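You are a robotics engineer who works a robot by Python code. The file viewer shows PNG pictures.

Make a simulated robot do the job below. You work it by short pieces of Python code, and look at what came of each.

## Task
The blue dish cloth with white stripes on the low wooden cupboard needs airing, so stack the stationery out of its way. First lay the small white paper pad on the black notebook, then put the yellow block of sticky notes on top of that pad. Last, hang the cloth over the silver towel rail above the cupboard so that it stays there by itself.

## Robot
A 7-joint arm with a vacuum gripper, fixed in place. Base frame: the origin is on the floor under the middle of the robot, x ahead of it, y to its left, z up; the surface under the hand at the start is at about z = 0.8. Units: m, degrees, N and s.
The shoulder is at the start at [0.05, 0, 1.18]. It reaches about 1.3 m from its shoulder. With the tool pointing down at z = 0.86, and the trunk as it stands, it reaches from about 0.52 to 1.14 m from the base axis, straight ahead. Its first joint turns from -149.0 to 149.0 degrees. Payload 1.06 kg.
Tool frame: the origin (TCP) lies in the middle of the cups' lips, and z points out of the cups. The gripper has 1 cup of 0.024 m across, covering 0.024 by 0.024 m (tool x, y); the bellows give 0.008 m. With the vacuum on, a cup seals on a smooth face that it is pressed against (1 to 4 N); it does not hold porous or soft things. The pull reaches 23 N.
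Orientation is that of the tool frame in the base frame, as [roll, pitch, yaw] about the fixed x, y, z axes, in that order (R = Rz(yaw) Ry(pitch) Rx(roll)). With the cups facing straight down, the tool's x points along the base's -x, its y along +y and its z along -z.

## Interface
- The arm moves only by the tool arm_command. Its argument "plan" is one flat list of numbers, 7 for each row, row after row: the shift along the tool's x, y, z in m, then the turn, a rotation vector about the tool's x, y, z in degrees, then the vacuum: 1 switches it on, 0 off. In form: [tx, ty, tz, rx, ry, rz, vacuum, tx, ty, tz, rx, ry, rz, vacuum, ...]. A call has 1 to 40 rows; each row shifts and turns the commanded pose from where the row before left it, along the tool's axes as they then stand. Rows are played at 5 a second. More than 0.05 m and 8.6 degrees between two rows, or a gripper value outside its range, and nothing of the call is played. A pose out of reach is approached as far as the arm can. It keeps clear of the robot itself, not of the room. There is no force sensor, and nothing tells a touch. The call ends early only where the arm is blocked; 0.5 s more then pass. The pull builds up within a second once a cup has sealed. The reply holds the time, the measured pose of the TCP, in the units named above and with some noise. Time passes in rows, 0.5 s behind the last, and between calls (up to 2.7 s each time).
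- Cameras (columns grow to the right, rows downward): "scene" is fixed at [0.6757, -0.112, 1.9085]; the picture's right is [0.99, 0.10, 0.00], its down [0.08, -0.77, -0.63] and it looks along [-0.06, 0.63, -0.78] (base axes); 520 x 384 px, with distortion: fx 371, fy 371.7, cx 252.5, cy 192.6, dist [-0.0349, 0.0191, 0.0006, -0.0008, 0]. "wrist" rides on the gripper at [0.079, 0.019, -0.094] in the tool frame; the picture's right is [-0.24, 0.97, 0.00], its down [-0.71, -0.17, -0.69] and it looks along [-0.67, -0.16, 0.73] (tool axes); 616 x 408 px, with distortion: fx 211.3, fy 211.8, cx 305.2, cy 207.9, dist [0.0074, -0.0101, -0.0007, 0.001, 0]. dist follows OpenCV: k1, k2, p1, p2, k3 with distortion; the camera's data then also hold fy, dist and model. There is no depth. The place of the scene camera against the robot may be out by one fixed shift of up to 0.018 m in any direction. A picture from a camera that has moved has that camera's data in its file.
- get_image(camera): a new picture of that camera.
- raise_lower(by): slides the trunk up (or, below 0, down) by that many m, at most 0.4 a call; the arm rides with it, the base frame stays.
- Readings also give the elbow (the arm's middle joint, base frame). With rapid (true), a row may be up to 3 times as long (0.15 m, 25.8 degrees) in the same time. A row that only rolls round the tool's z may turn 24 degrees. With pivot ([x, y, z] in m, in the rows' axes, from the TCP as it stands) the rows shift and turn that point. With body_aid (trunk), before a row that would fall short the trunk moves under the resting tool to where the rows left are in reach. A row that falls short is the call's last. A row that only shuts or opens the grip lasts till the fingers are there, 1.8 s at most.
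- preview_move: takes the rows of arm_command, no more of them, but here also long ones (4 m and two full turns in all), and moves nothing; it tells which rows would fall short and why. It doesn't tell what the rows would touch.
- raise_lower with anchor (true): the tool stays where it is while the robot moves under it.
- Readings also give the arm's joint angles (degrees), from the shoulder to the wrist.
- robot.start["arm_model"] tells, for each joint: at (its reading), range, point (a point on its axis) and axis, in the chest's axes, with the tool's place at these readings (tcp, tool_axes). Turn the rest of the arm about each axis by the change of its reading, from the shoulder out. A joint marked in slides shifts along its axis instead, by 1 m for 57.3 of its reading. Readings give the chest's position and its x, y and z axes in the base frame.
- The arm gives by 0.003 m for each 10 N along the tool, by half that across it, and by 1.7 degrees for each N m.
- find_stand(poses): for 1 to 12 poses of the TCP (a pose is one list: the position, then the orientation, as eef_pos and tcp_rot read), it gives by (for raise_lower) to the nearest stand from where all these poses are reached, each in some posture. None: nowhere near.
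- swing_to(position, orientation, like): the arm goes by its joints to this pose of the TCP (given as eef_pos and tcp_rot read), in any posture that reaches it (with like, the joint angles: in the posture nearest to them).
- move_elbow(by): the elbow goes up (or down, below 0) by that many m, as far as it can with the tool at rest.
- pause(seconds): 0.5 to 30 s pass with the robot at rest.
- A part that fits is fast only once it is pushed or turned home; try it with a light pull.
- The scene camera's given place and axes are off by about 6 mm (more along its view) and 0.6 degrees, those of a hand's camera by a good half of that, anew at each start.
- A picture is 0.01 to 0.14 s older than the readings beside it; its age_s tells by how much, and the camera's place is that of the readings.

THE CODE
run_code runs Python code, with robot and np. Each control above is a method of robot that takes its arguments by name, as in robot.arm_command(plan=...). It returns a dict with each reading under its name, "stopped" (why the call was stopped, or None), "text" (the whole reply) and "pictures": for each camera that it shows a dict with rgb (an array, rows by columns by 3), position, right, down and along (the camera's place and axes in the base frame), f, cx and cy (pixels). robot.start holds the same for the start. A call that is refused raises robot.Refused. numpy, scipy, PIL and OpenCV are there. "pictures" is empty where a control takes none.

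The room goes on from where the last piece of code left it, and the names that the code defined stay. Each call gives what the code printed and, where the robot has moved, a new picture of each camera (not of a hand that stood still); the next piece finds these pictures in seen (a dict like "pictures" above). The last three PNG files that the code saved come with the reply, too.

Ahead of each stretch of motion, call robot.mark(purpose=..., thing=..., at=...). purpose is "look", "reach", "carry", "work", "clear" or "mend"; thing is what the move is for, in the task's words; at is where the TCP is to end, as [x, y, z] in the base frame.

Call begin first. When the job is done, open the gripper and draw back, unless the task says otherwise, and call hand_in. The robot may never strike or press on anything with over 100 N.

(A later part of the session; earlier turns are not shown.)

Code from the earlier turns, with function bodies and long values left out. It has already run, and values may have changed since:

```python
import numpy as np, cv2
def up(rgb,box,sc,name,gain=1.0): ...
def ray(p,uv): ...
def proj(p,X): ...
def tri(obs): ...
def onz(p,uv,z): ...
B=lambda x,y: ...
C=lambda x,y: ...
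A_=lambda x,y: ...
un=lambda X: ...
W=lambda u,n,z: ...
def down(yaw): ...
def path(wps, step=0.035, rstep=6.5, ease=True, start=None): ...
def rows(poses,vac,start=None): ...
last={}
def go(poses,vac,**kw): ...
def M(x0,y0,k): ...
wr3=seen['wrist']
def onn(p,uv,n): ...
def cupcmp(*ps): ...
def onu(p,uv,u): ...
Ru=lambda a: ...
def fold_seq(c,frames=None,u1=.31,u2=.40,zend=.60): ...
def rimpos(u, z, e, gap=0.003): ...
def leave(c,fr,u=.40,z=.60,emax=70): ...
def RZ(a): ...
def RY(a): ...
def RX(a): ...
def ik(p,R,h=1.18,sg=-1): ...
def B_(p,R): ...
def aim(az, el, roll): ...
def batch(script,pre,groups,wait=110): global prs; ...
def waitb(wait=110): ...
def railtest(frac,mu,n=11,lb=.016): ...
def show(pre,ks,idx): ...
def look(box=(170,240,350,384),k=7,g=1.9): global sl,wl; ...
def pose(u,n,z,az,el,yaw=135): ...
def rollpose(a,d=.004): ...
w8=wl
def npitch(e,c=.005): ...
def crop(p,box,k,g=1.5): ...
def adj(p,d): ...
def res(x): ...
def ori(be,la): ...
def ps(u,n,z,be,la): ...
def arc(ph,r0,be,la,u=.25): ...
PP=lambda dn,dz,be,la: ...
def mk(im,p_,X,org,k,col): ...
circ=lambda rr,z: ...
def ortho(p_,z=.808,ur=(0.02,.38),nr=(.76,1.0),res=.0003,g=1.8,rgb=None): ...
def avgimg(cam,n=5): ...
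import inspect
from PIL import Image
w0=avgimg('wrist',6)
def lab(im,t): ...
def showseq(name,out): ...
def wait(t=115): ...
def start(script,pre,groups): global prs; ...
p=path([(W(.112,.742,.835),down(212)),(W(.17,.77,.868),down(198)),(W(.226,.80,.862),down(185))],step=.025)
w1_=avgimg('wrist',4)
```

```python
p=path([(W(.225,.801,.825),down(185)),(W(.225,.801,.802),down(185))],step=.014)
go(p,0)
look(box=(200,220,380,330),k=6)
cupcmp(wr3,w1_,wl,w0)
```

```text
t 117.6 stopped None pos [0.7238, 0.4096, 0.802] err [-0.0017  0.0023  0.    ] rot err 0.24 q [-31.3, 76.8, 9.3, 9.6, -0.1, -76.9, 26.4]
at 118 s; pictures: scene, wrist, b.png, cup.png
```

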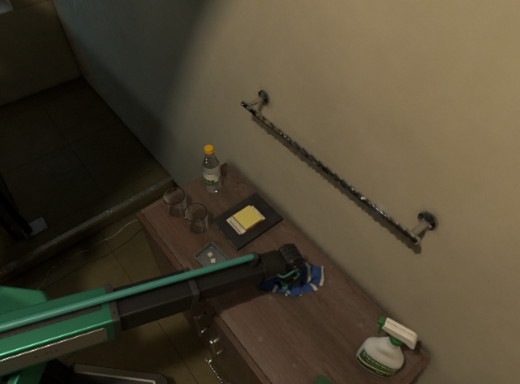

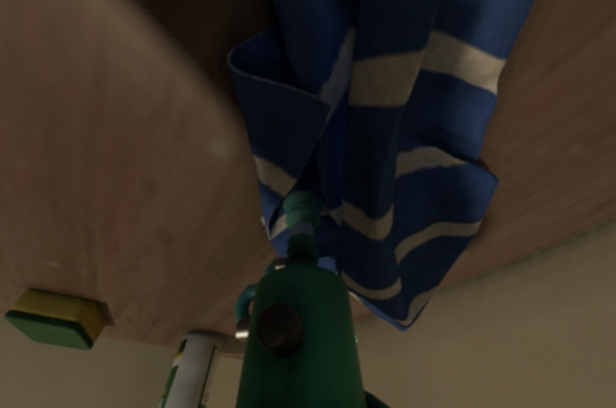

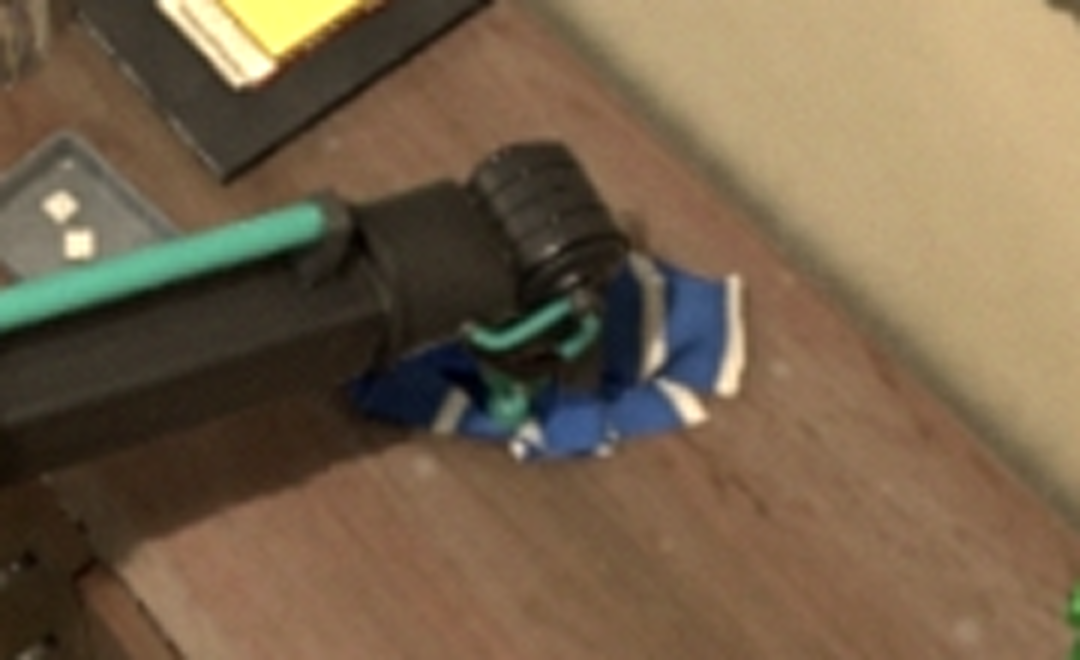

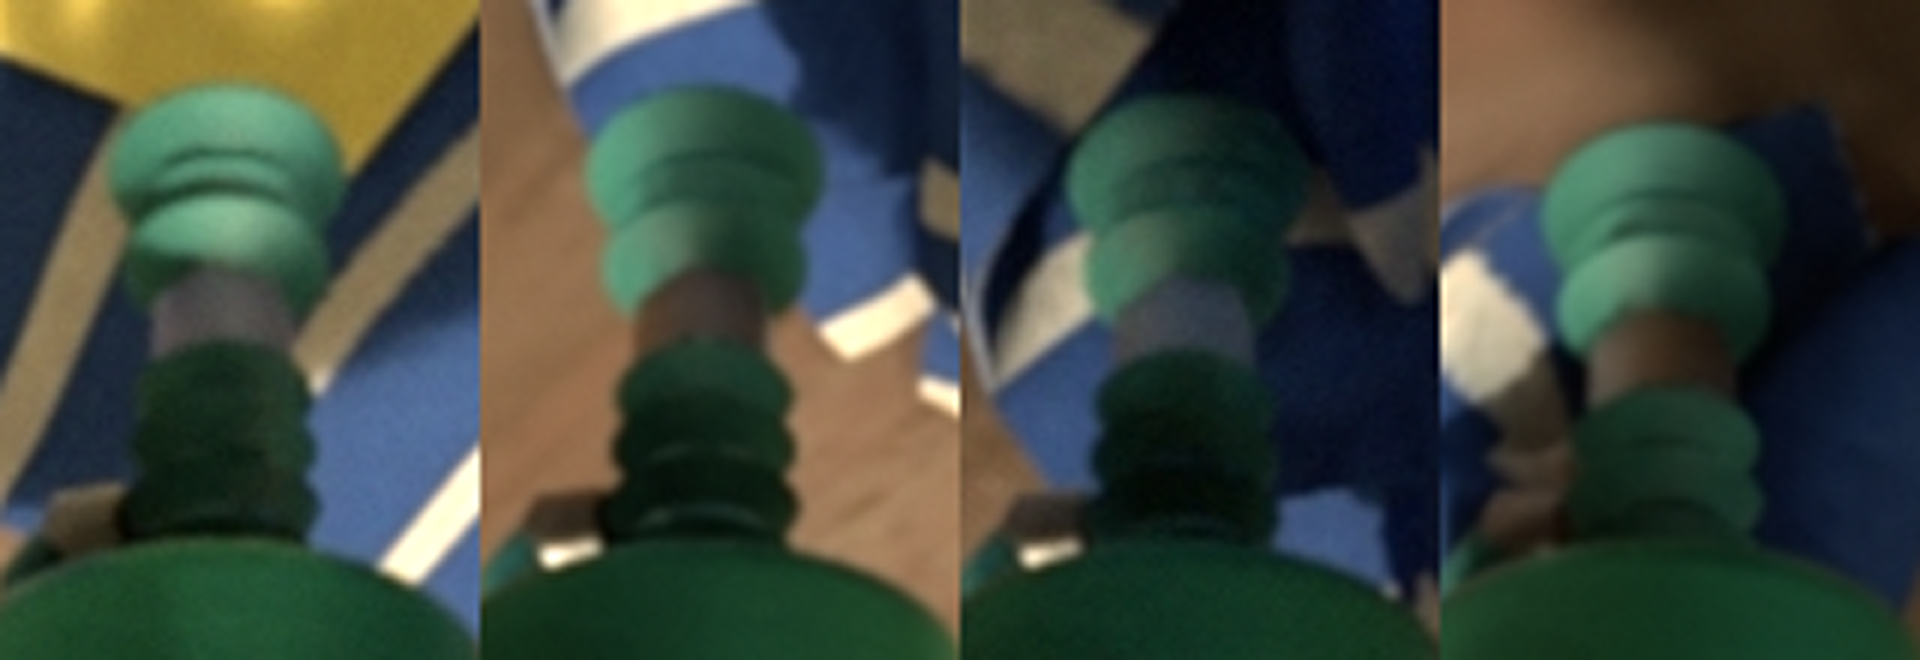

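```python
robot.mark(purpose="mend",thing="blue dish cloth",at=[float(x) for x in W(.31,.62,.7985)])
zc=.7985
p=[(W(.225,.801,.800),down(185)),(W(.225,.801,zc),down(185))]
p+=path([(W(.272,.755,zc),down(163)),(W(.302,.695,zc),down(143)),(W(.31,.625,zc),down(135))],step=.012,rstep=3.5,start=p[-1])
print(len(p),robot.preview_move(plan=rows(p,0))['text'][:300])
go(p,0)
w2_=avgimg('wrist',3); s2_=avgimg('scene',4)
Image.fromarray((np.clip(w2_['rgb']/255*1.5,0,1)**.8*255).astype(np.uint8)).resize((1232,816),Image.LANCZOS).save('b.png')
Image.fromarray(ortho(s2_,z=.815,ur=(0.1,.55),nr=(.54,.84),res=.0005,g=2)).save('c.png')
cupcmp(wr3,w2_,w0)
```

```text
22 every row is in reach
t 122.4 stopped None pos [0.6605, 0.2225, 0.7984] err [-0.0006 -0.0002 -0.0001] rot err 0.3 q [-20.2, 73.8, 5.5, 5.8, -0.1, -73.7, 65.2]
at 122 s; pictures: scene, wrist, b.png, c.png, cup.png
```

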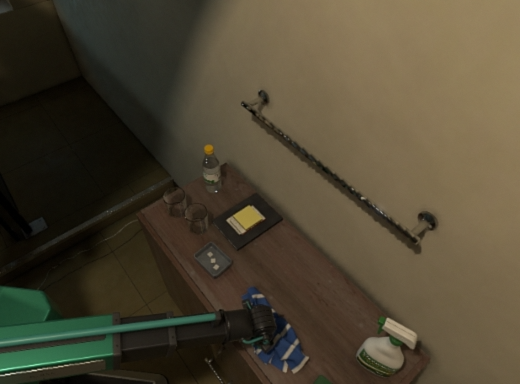

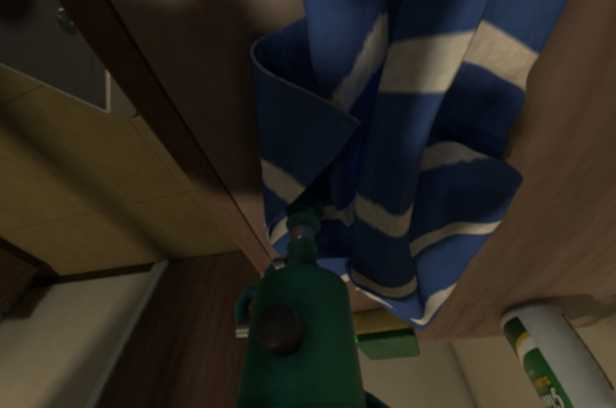

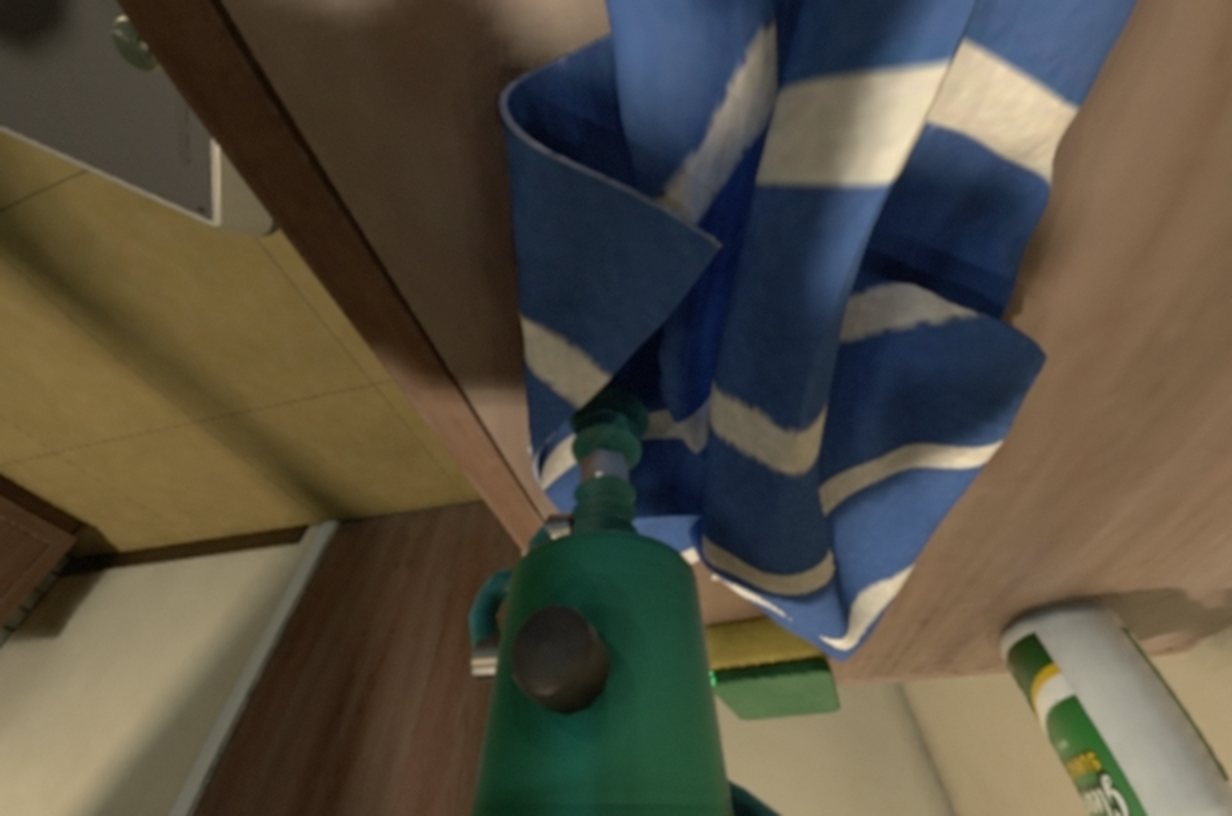

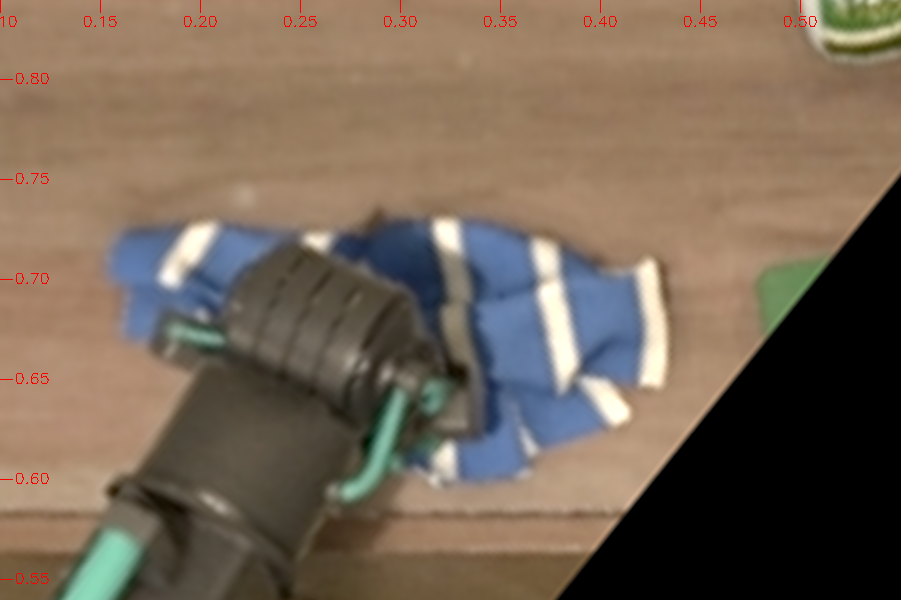

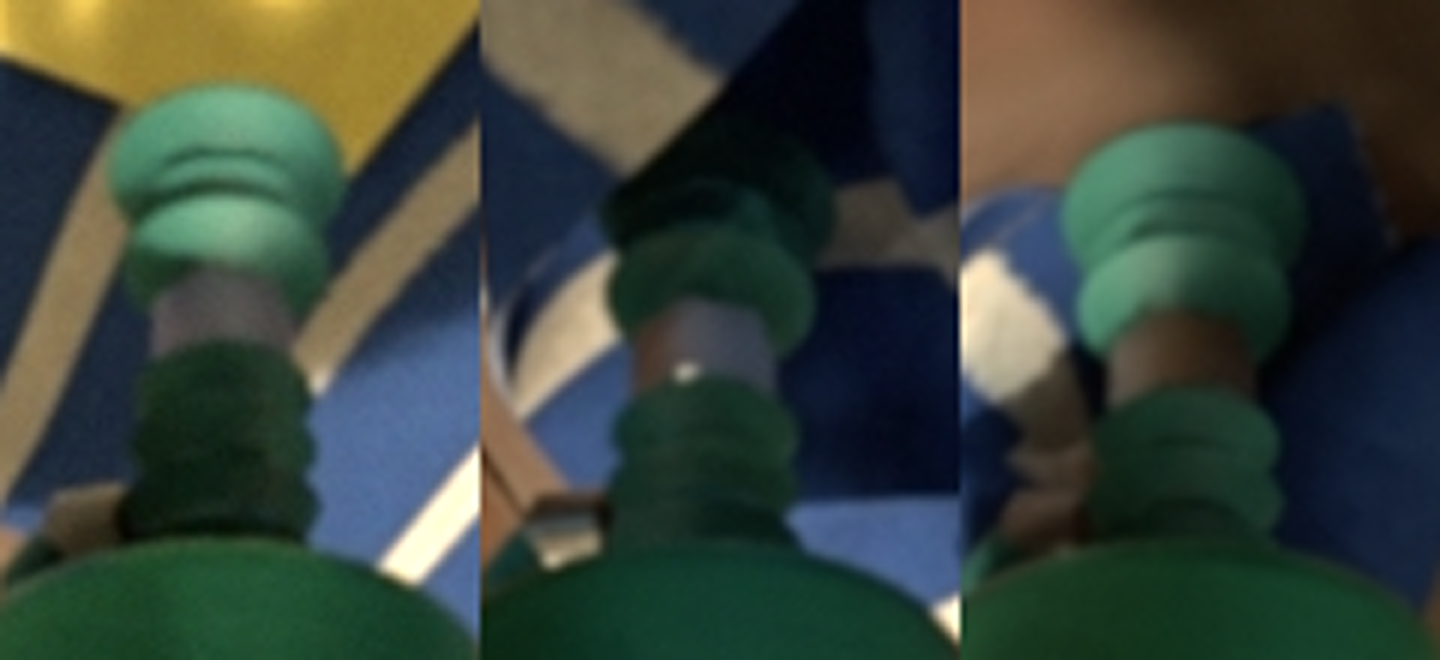

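```python
YW=124
E2=np.array([.335,.5695,.80])
def roll2(a,d=.003):
    a_=np.radians(a);tz=np.array([0,np.sin(a_),-np.cos(a_)]);tg=np.array([0,-np.cos(a_),-np.sin(a_)])
    q=E2+d*tz+tg*(-.003+.006*a/90)
    return pose(*q,0,a-90,YW)
robot.mark(purpose="mend",thing="blue dish cloth",at=[float(x) for x in W(.335,.572,.797)])
p=path([(W(.322,.60,.7982),down(128)),(W(.334,.578,.7976),down(YW))],step=.011,rstep=3)
p+=[roll2(a) for a in [0,2.5]+list(np.arange(6,87,4.))+[88.7,90]]
print(len(p),[np.round(ik(*p[i]),1) for i in (0,8,20,-1)],robot.preview_move(plan=rows(p,0))['text'][:300])
go(p,0)
look(box=(200,260,380,384),k=6)
cupcmp(wr3,wl,w8)
```

```text
32 [array([-19.8,  73.8,   0.7,   0. , -73.8,  65.7]), array([-15.5,  72.6,   0.6,   1.3, -70.5,  71. ]), array([ -7.4,  62.2,   0.6,  58.5, -33.3,  20.8]), array([ -4. ,  50. ,   0.6, 126.4, -54.7, -41. ])] every row is in reach
t 129.2 stopped None pos [0.6382, 0.1671, 0.7974] err [-0.0035 -0.0008  0.0004] rot err 0.4 q [-4.0, 49.7, 3.1, 3.4, 127.1, -54.8, -41.7]
at 129 s; pictures: scene, wrist, b.png, cup.png
```

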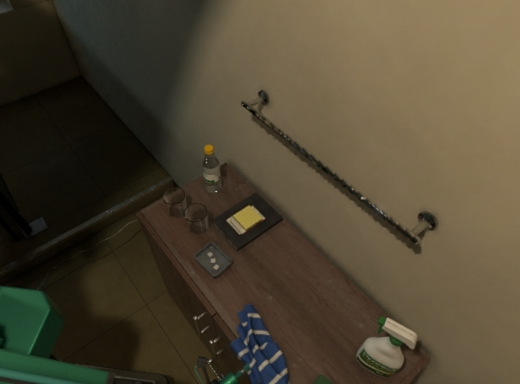

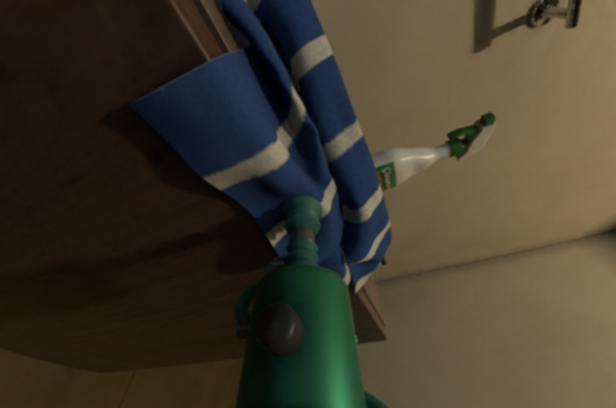

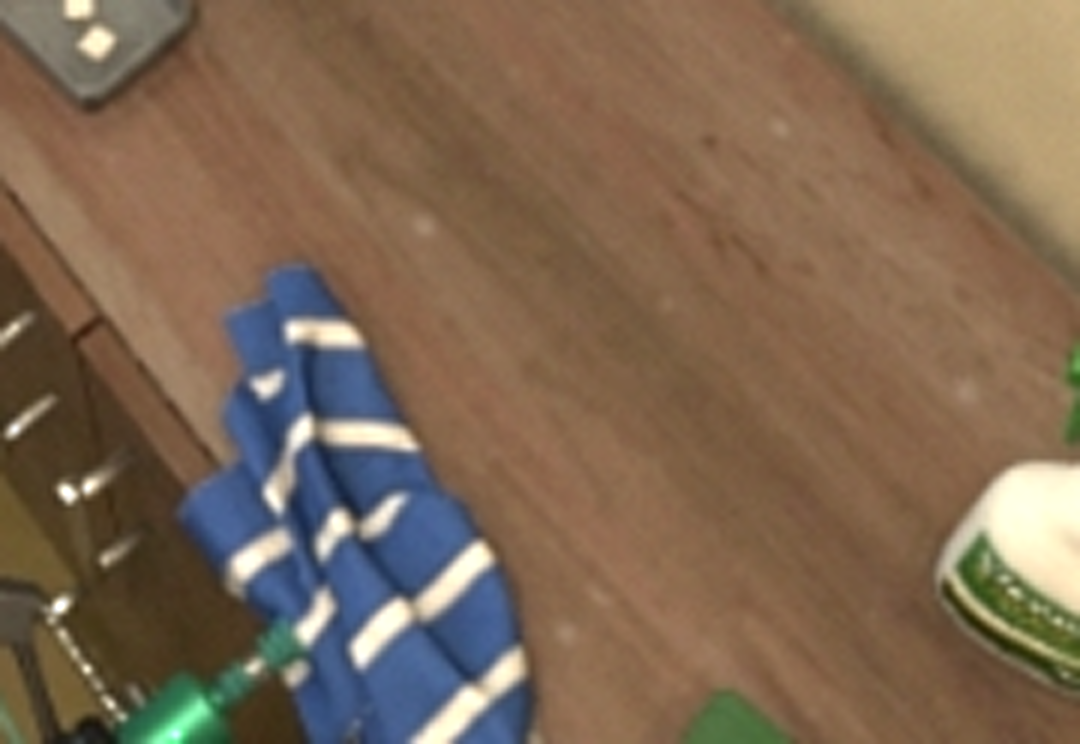

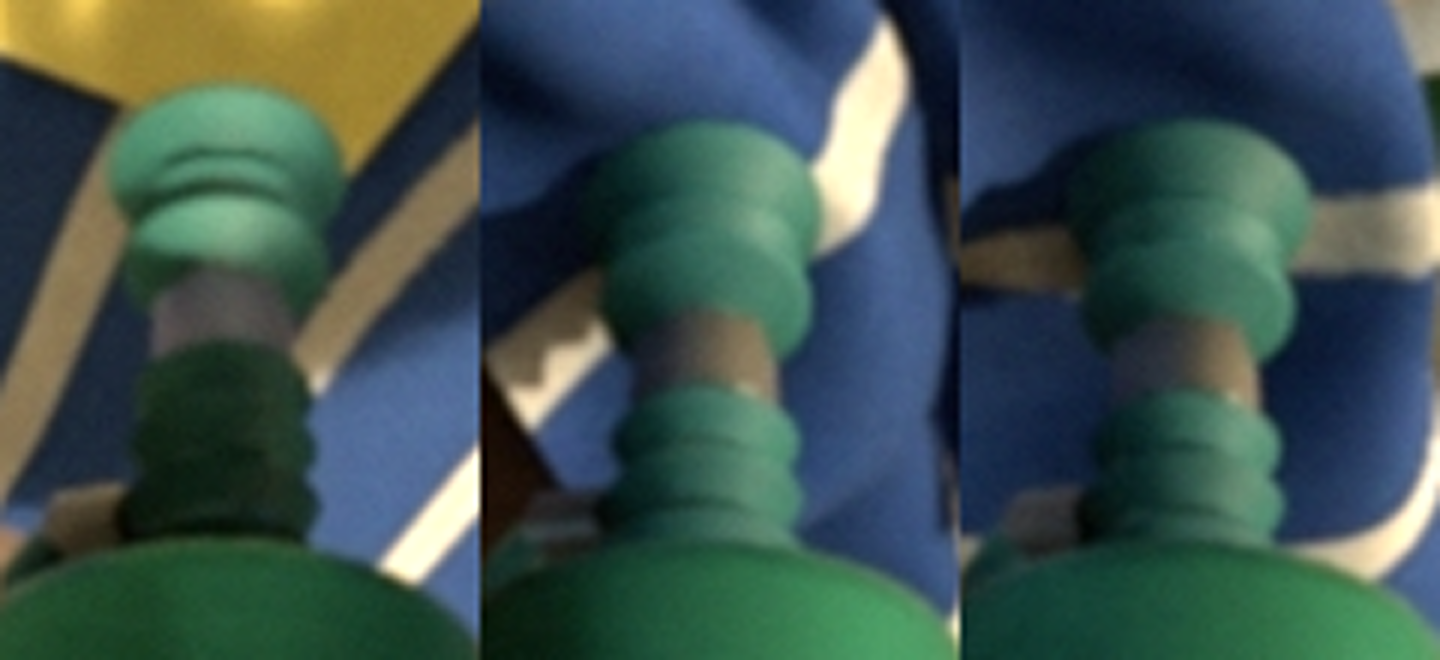

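```python
w3_=avgimg('wrist',5); s3_=avgimg('scene',6)
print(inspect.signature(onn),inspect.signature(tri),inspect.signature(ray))
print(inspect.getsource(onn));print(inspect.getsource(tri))
Image.fromarray(crop(w3_,(110,0,420,310),4,1.7)).save('b.png')
Image.fromarray(ortho(s3_,z=.812,ur=(0.14,.54),nr=(.50,.76),res=.0004,g=2)).save('c.png')
```

```text
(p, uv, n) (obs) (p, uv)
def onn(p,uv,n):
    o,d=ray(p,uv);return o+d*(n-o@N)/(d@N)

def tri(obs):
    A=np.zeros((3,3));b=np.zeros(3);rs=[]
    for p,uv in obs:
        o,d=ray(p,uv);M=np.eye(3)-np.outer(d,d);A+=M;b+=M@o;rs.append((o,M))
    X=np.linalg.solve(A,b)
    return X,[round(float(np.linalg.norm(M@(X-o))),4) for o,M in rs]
at 130 s; pictures: b.png, c.png
```

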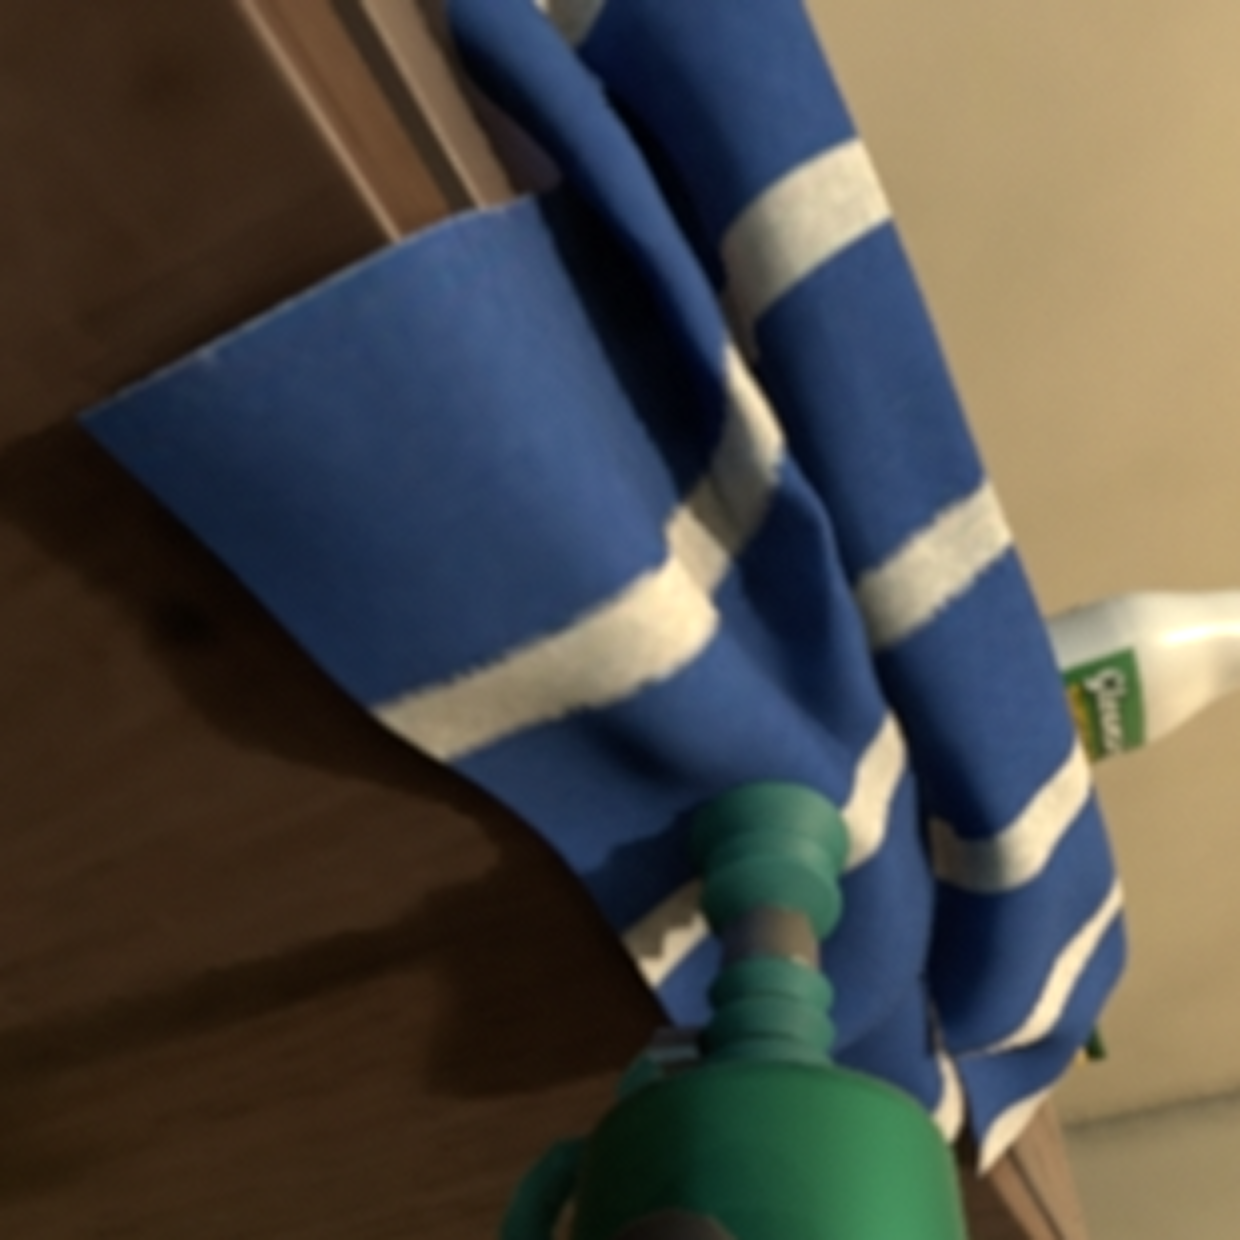

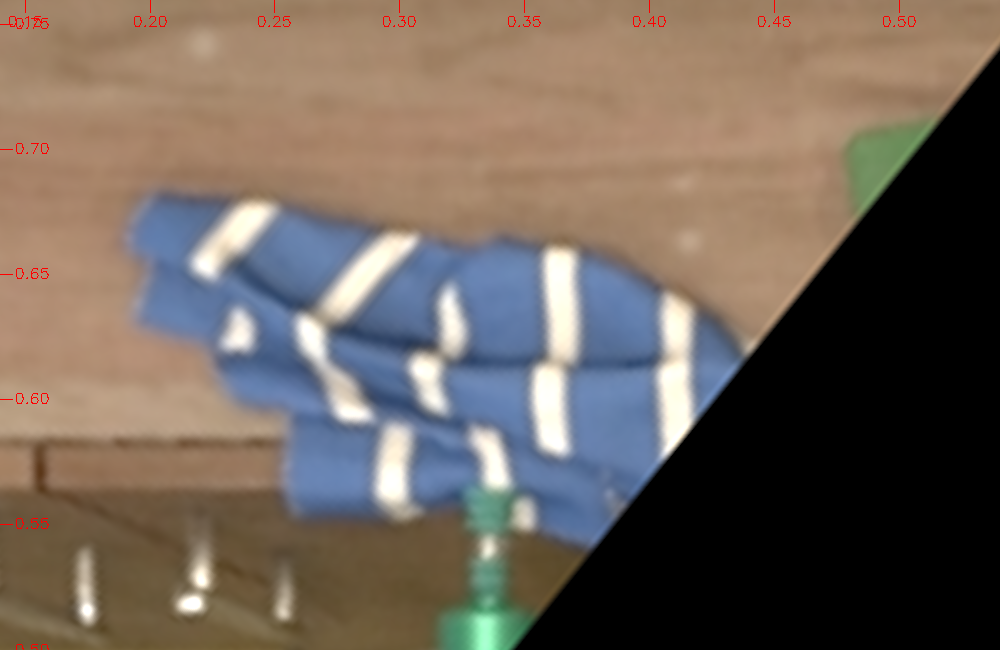

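```python
robot.mark(purpose="mend",thing="blue dish cloth",at=[float(x) for x in W(.352,.573,.752)])
p=path([pose(.34,.5728,.78,0,0,YW),pose(.352,.573,.752,0,0,YW)],step=.007)
print(len(p),np.round(ik(*p[-1]),1),robot.preview_move(plan=rows(p,0))['text'][:300])
go(p,0)
look(box=(190,280,330,384),k=7)
Image.fromarray(crop(wl,(0,0,616,408),2,1.7)).save('c.png')
```

```text
9 [ -2.4  47.6   0.6 126.3 -57.1 -42.5] every row is in reach
t 131.8 stopped None pos [0.6489, 0.1555, 0.7503] err [-0.0052 -0.0008 -0.0017] rot err 0.37 q [-2.5, 47.1, 4.2, 4.5, 127.0, -57.2, -43.4]
at 132 s; pictures: scene, wrist, b.png, c.png
```

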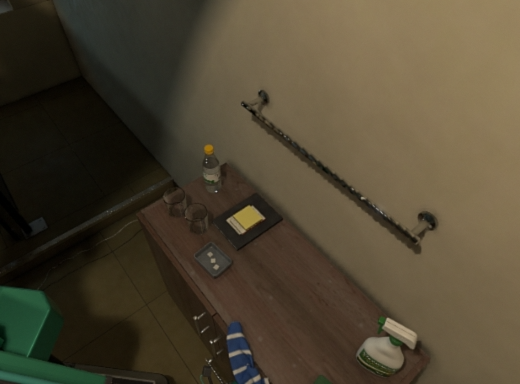

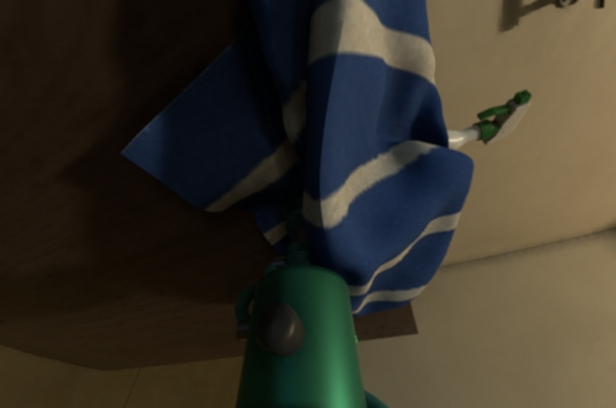

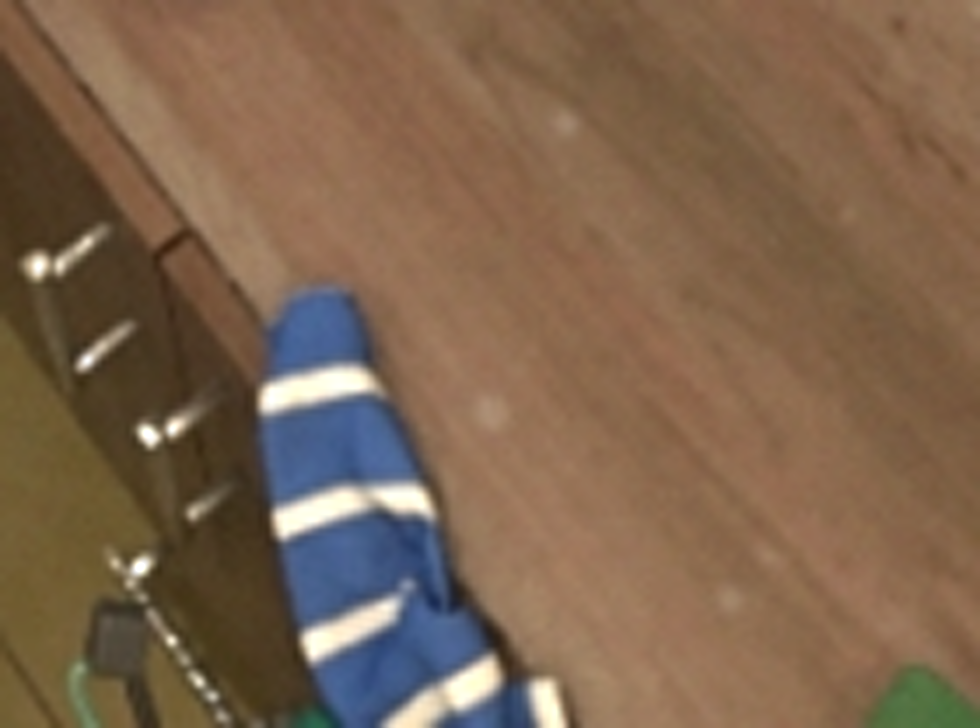

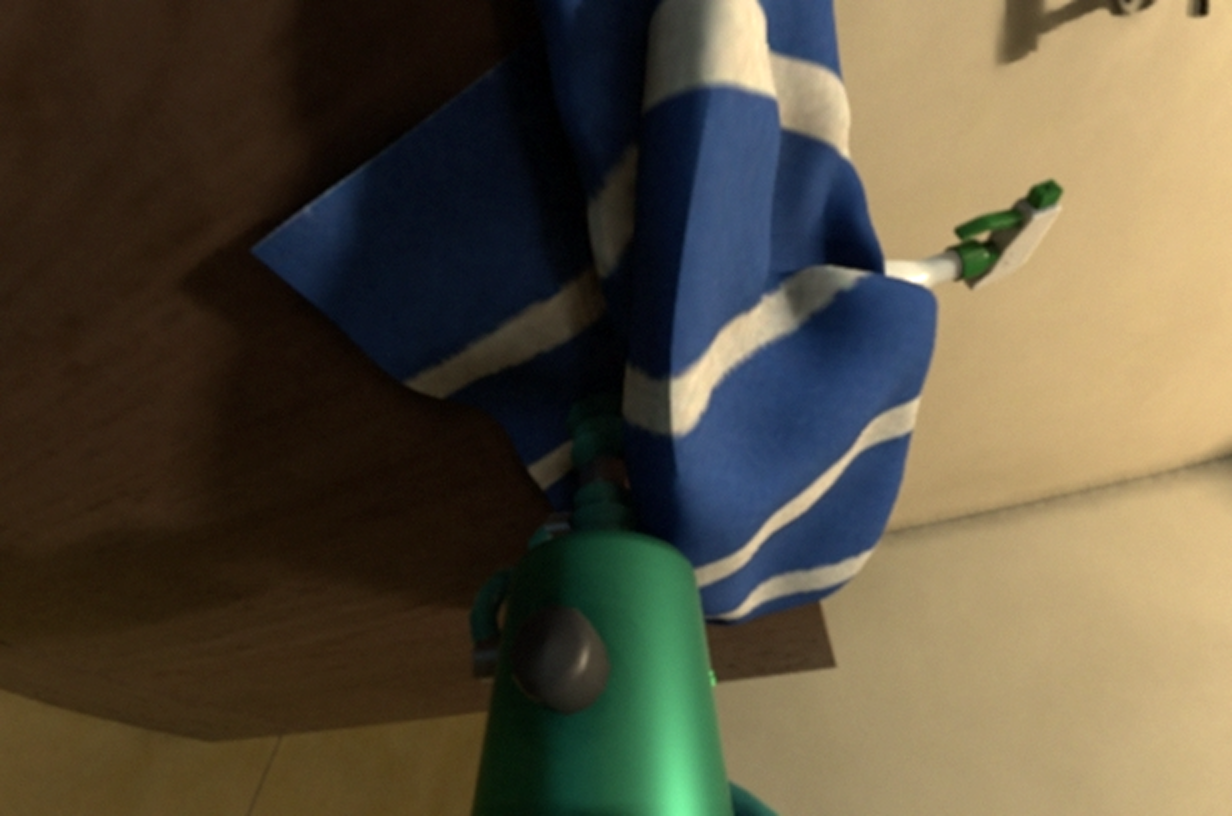

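```python
robot.mark(purpose="mend",thing="blue dish cloth",at=[float(x) for x in W(.352,.573,.712)])
p=path([pose(.352,.573,.712,0,0,YW)],step=.006)
print(len(p),np.round(ik(*p[-1]),1),robot.preview_move(plan=rows(p,0))['text'][:300])
go(p,0)
look(box=(190,280,330,384),k=7)
Image.fromarray(crop(wl,(0,0,616,408),2,1.7)).save('c.png')
```

```text
9 [ -2.4  45.    0.7 127.6 -58.6 -44.9] every row is in reach
t 134.5 stopped None pos [0.6484, 0.1534, 0.7109] err [-0.0057 -0.0029 -0.0011] rot err 0.37 q [-2.3, 44.6, 5.0, 5.3, 128.1, -58.9, -45.7]
at 135 s; pictures: scene, wrist, b.png, c.png
```

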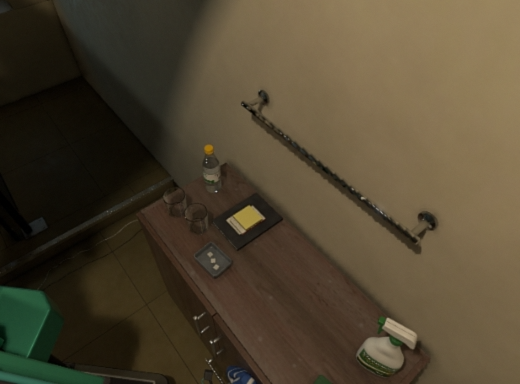

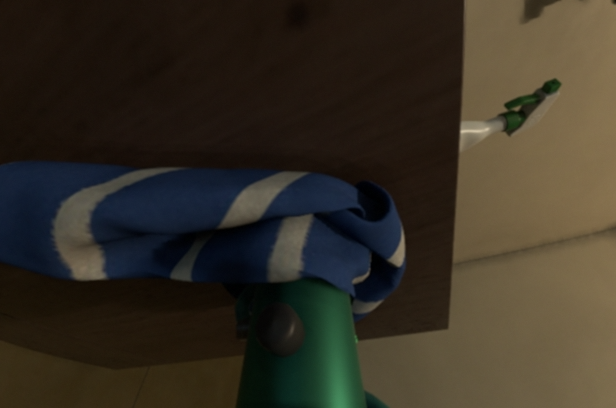

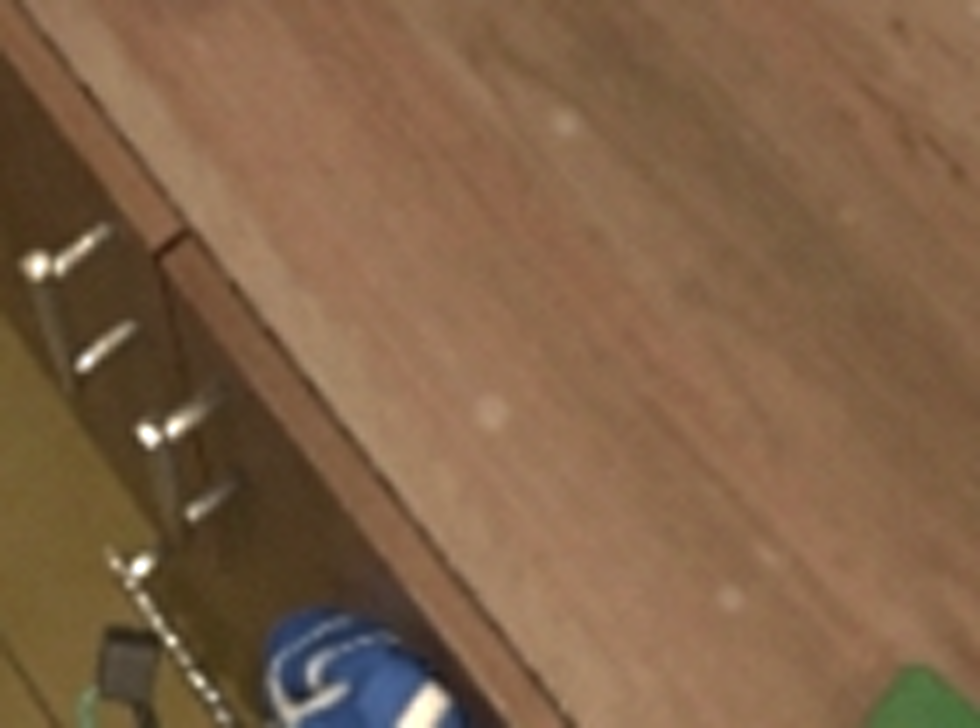

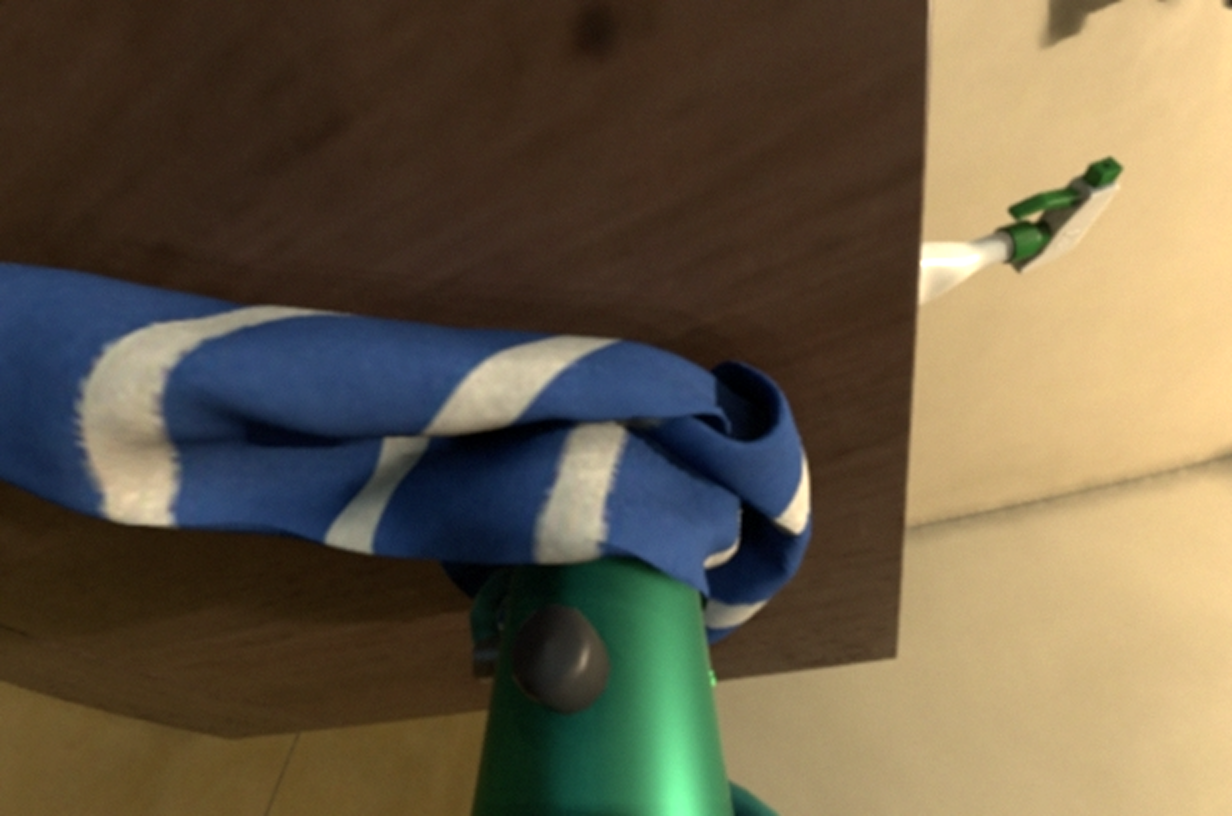

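```python
w4_=avgimg('wrist',6); s4_=avgimg('scene',6)
tip=un(np.array(last['r']['eef_pos']));print('tip',np.round(tip,4),'cam',np.round(un(np.array(w4_['position'])),3))
for nm,px in dict(s5=(65,225),s4=(235,195),s4b=(185,250),s3=(288,245),s2=(398,245),s2b=(362,275),top=(402,240),s1=(368,307),edgeL=(2,185)).items():
    print(nm,[np.round(np.array(un(onn(w4_,px,n)))-tip,3) for n in (.555,.535,.515)])
print('right flap low',[np.round(np.array(un(onu(w4_,(223,284),u)))-tip,3) for u in (.35,.37,.39,.41)])
Image.fromarray(crop(w4_,(180,140,440,360),5,2.6)).save('b.png')
Image.fromarray(crop(s4_,(205,345,285,384),14,2.2)).save('c.png')
```

```text
tip [0.35   0.567  0.7109] cam [0.27  0.472 0.748]
s5 [array([-0.053, -0.012, -0.131]), array([-0.06 , -0.032, -0.091]), array([-0.066, -0.052, -0.05 ])]
s4 [array([-0.03 , -0.012, -0.025]), array([-0.042, -0.032, -0.01 ]), array([-0.054, -0.052,  0.005])]
s4b [array([-0.005, -0.012, -0.085]), array([-0.023, -0.032, -0.056]), array([-0.041, -0.052, -0.026])]
s3 [array([ 0.019, -0.012, -0.02 ]), array([-0.005, -0.032, -0.006]), array([-0.029, -0.052,  0.007])]
s2 [array([ 0.049, -0.012,  0.046]), array([ 0.018, -0.032,  0.044]), array([-0.013, -0.052,  0.041])]
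s2b [array([ 0.078, -0.012,  0.015]), array([ 0.04 , -0.032,  0.02 ]), array([ 0.002, -0.052,  0.025])]
top [array([ 0.045, -0.012,  0.049]), array([ 0.015, -0.032,  0.046]), array([-0.015, -0.052,  0.043])]
s1 [array([ 0.143, -0.012,  0.005]), array([ 0.09 , -0.032,  0.013]), array([ 0.036, -0.052,  0.02 ])]
edgeL [array([-0.085, -0.012, -0.129]), array([-0.084, -0.032, -0.089]), array([-0.083, -0.052, -0.049])]
right flap low [array([ 0.   , -0.042, -0.047]), array([ 0.02 , -0.028, -0.068]), array([ 0.04 , -0.015, -0.089]), array([ 0.06 , -0.001, -0.11 ])]
at 136 s; pictures: b.png, c.png
```

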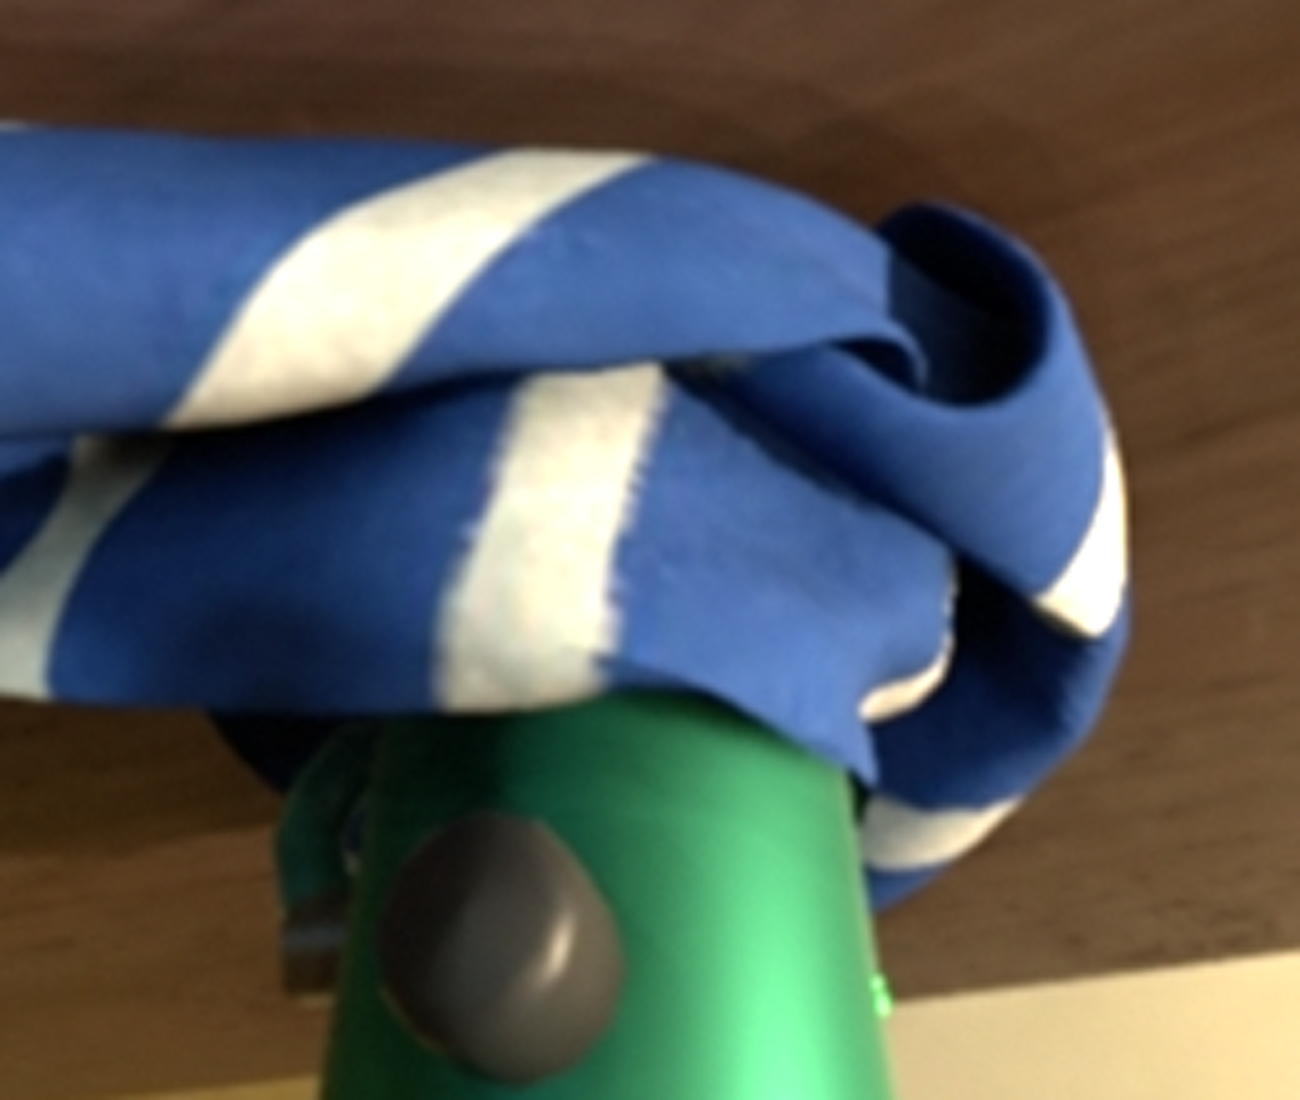

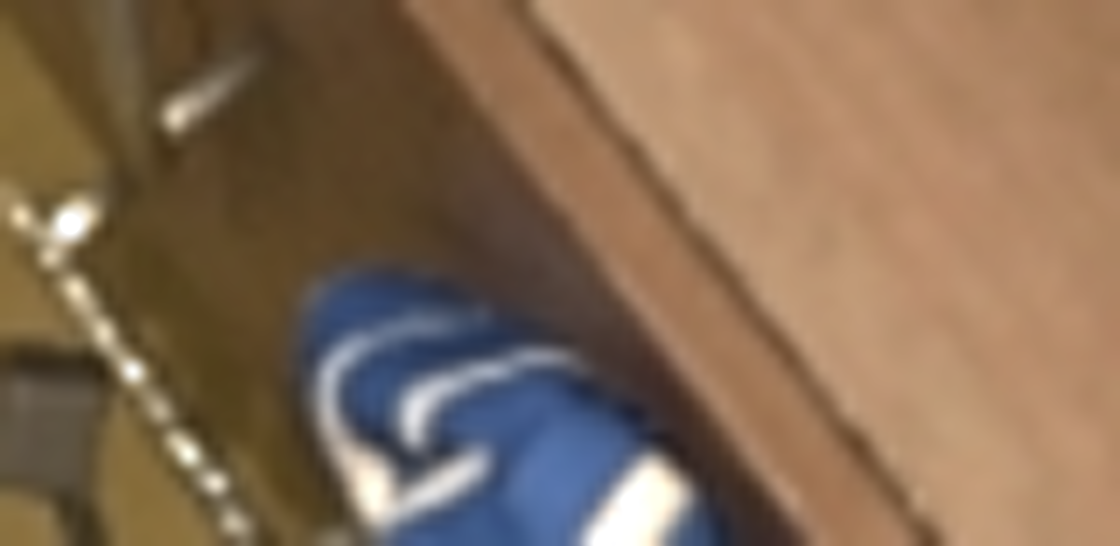

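```python
robot.mark(purpose="mend",thing="blue dish cloth",at=[float(x) for x in W(.345,.573,.715)])
YW=84
p=path([pose(.345,.573,.715,0,0,YW)],step=.006,rstep=5)
print(len(p),np.round(ik(*p[-1]),1),robot.preview_move(plan=rows(p,0))['text'][:300])
go(p,0)
w5_=avgimg('wrist',5); s5_=avgimg('scene',5)
Image.fromarray(crop(w5_,(0,0,616,408),2,2.0)).save('b.png')
Image.fromarray(crop(s5_,(195,335,285,384),12,2.2)).save('c.png')
```

```text
10 [ -3.1  44.9   0.7 128.2 -58.3  -5.3] every row is in reach
t 138.0 stopped None pos [0.647, 0.1598, 0.7129] err [-0.0021 -0.0014 -0.0021] rot err 0.43 q [-3.0, 44.5, 4.9, 5.2, 128.8, -58.5, -6.1]
at 138 s; pictures: scene, wrist, b.png, c.png
```

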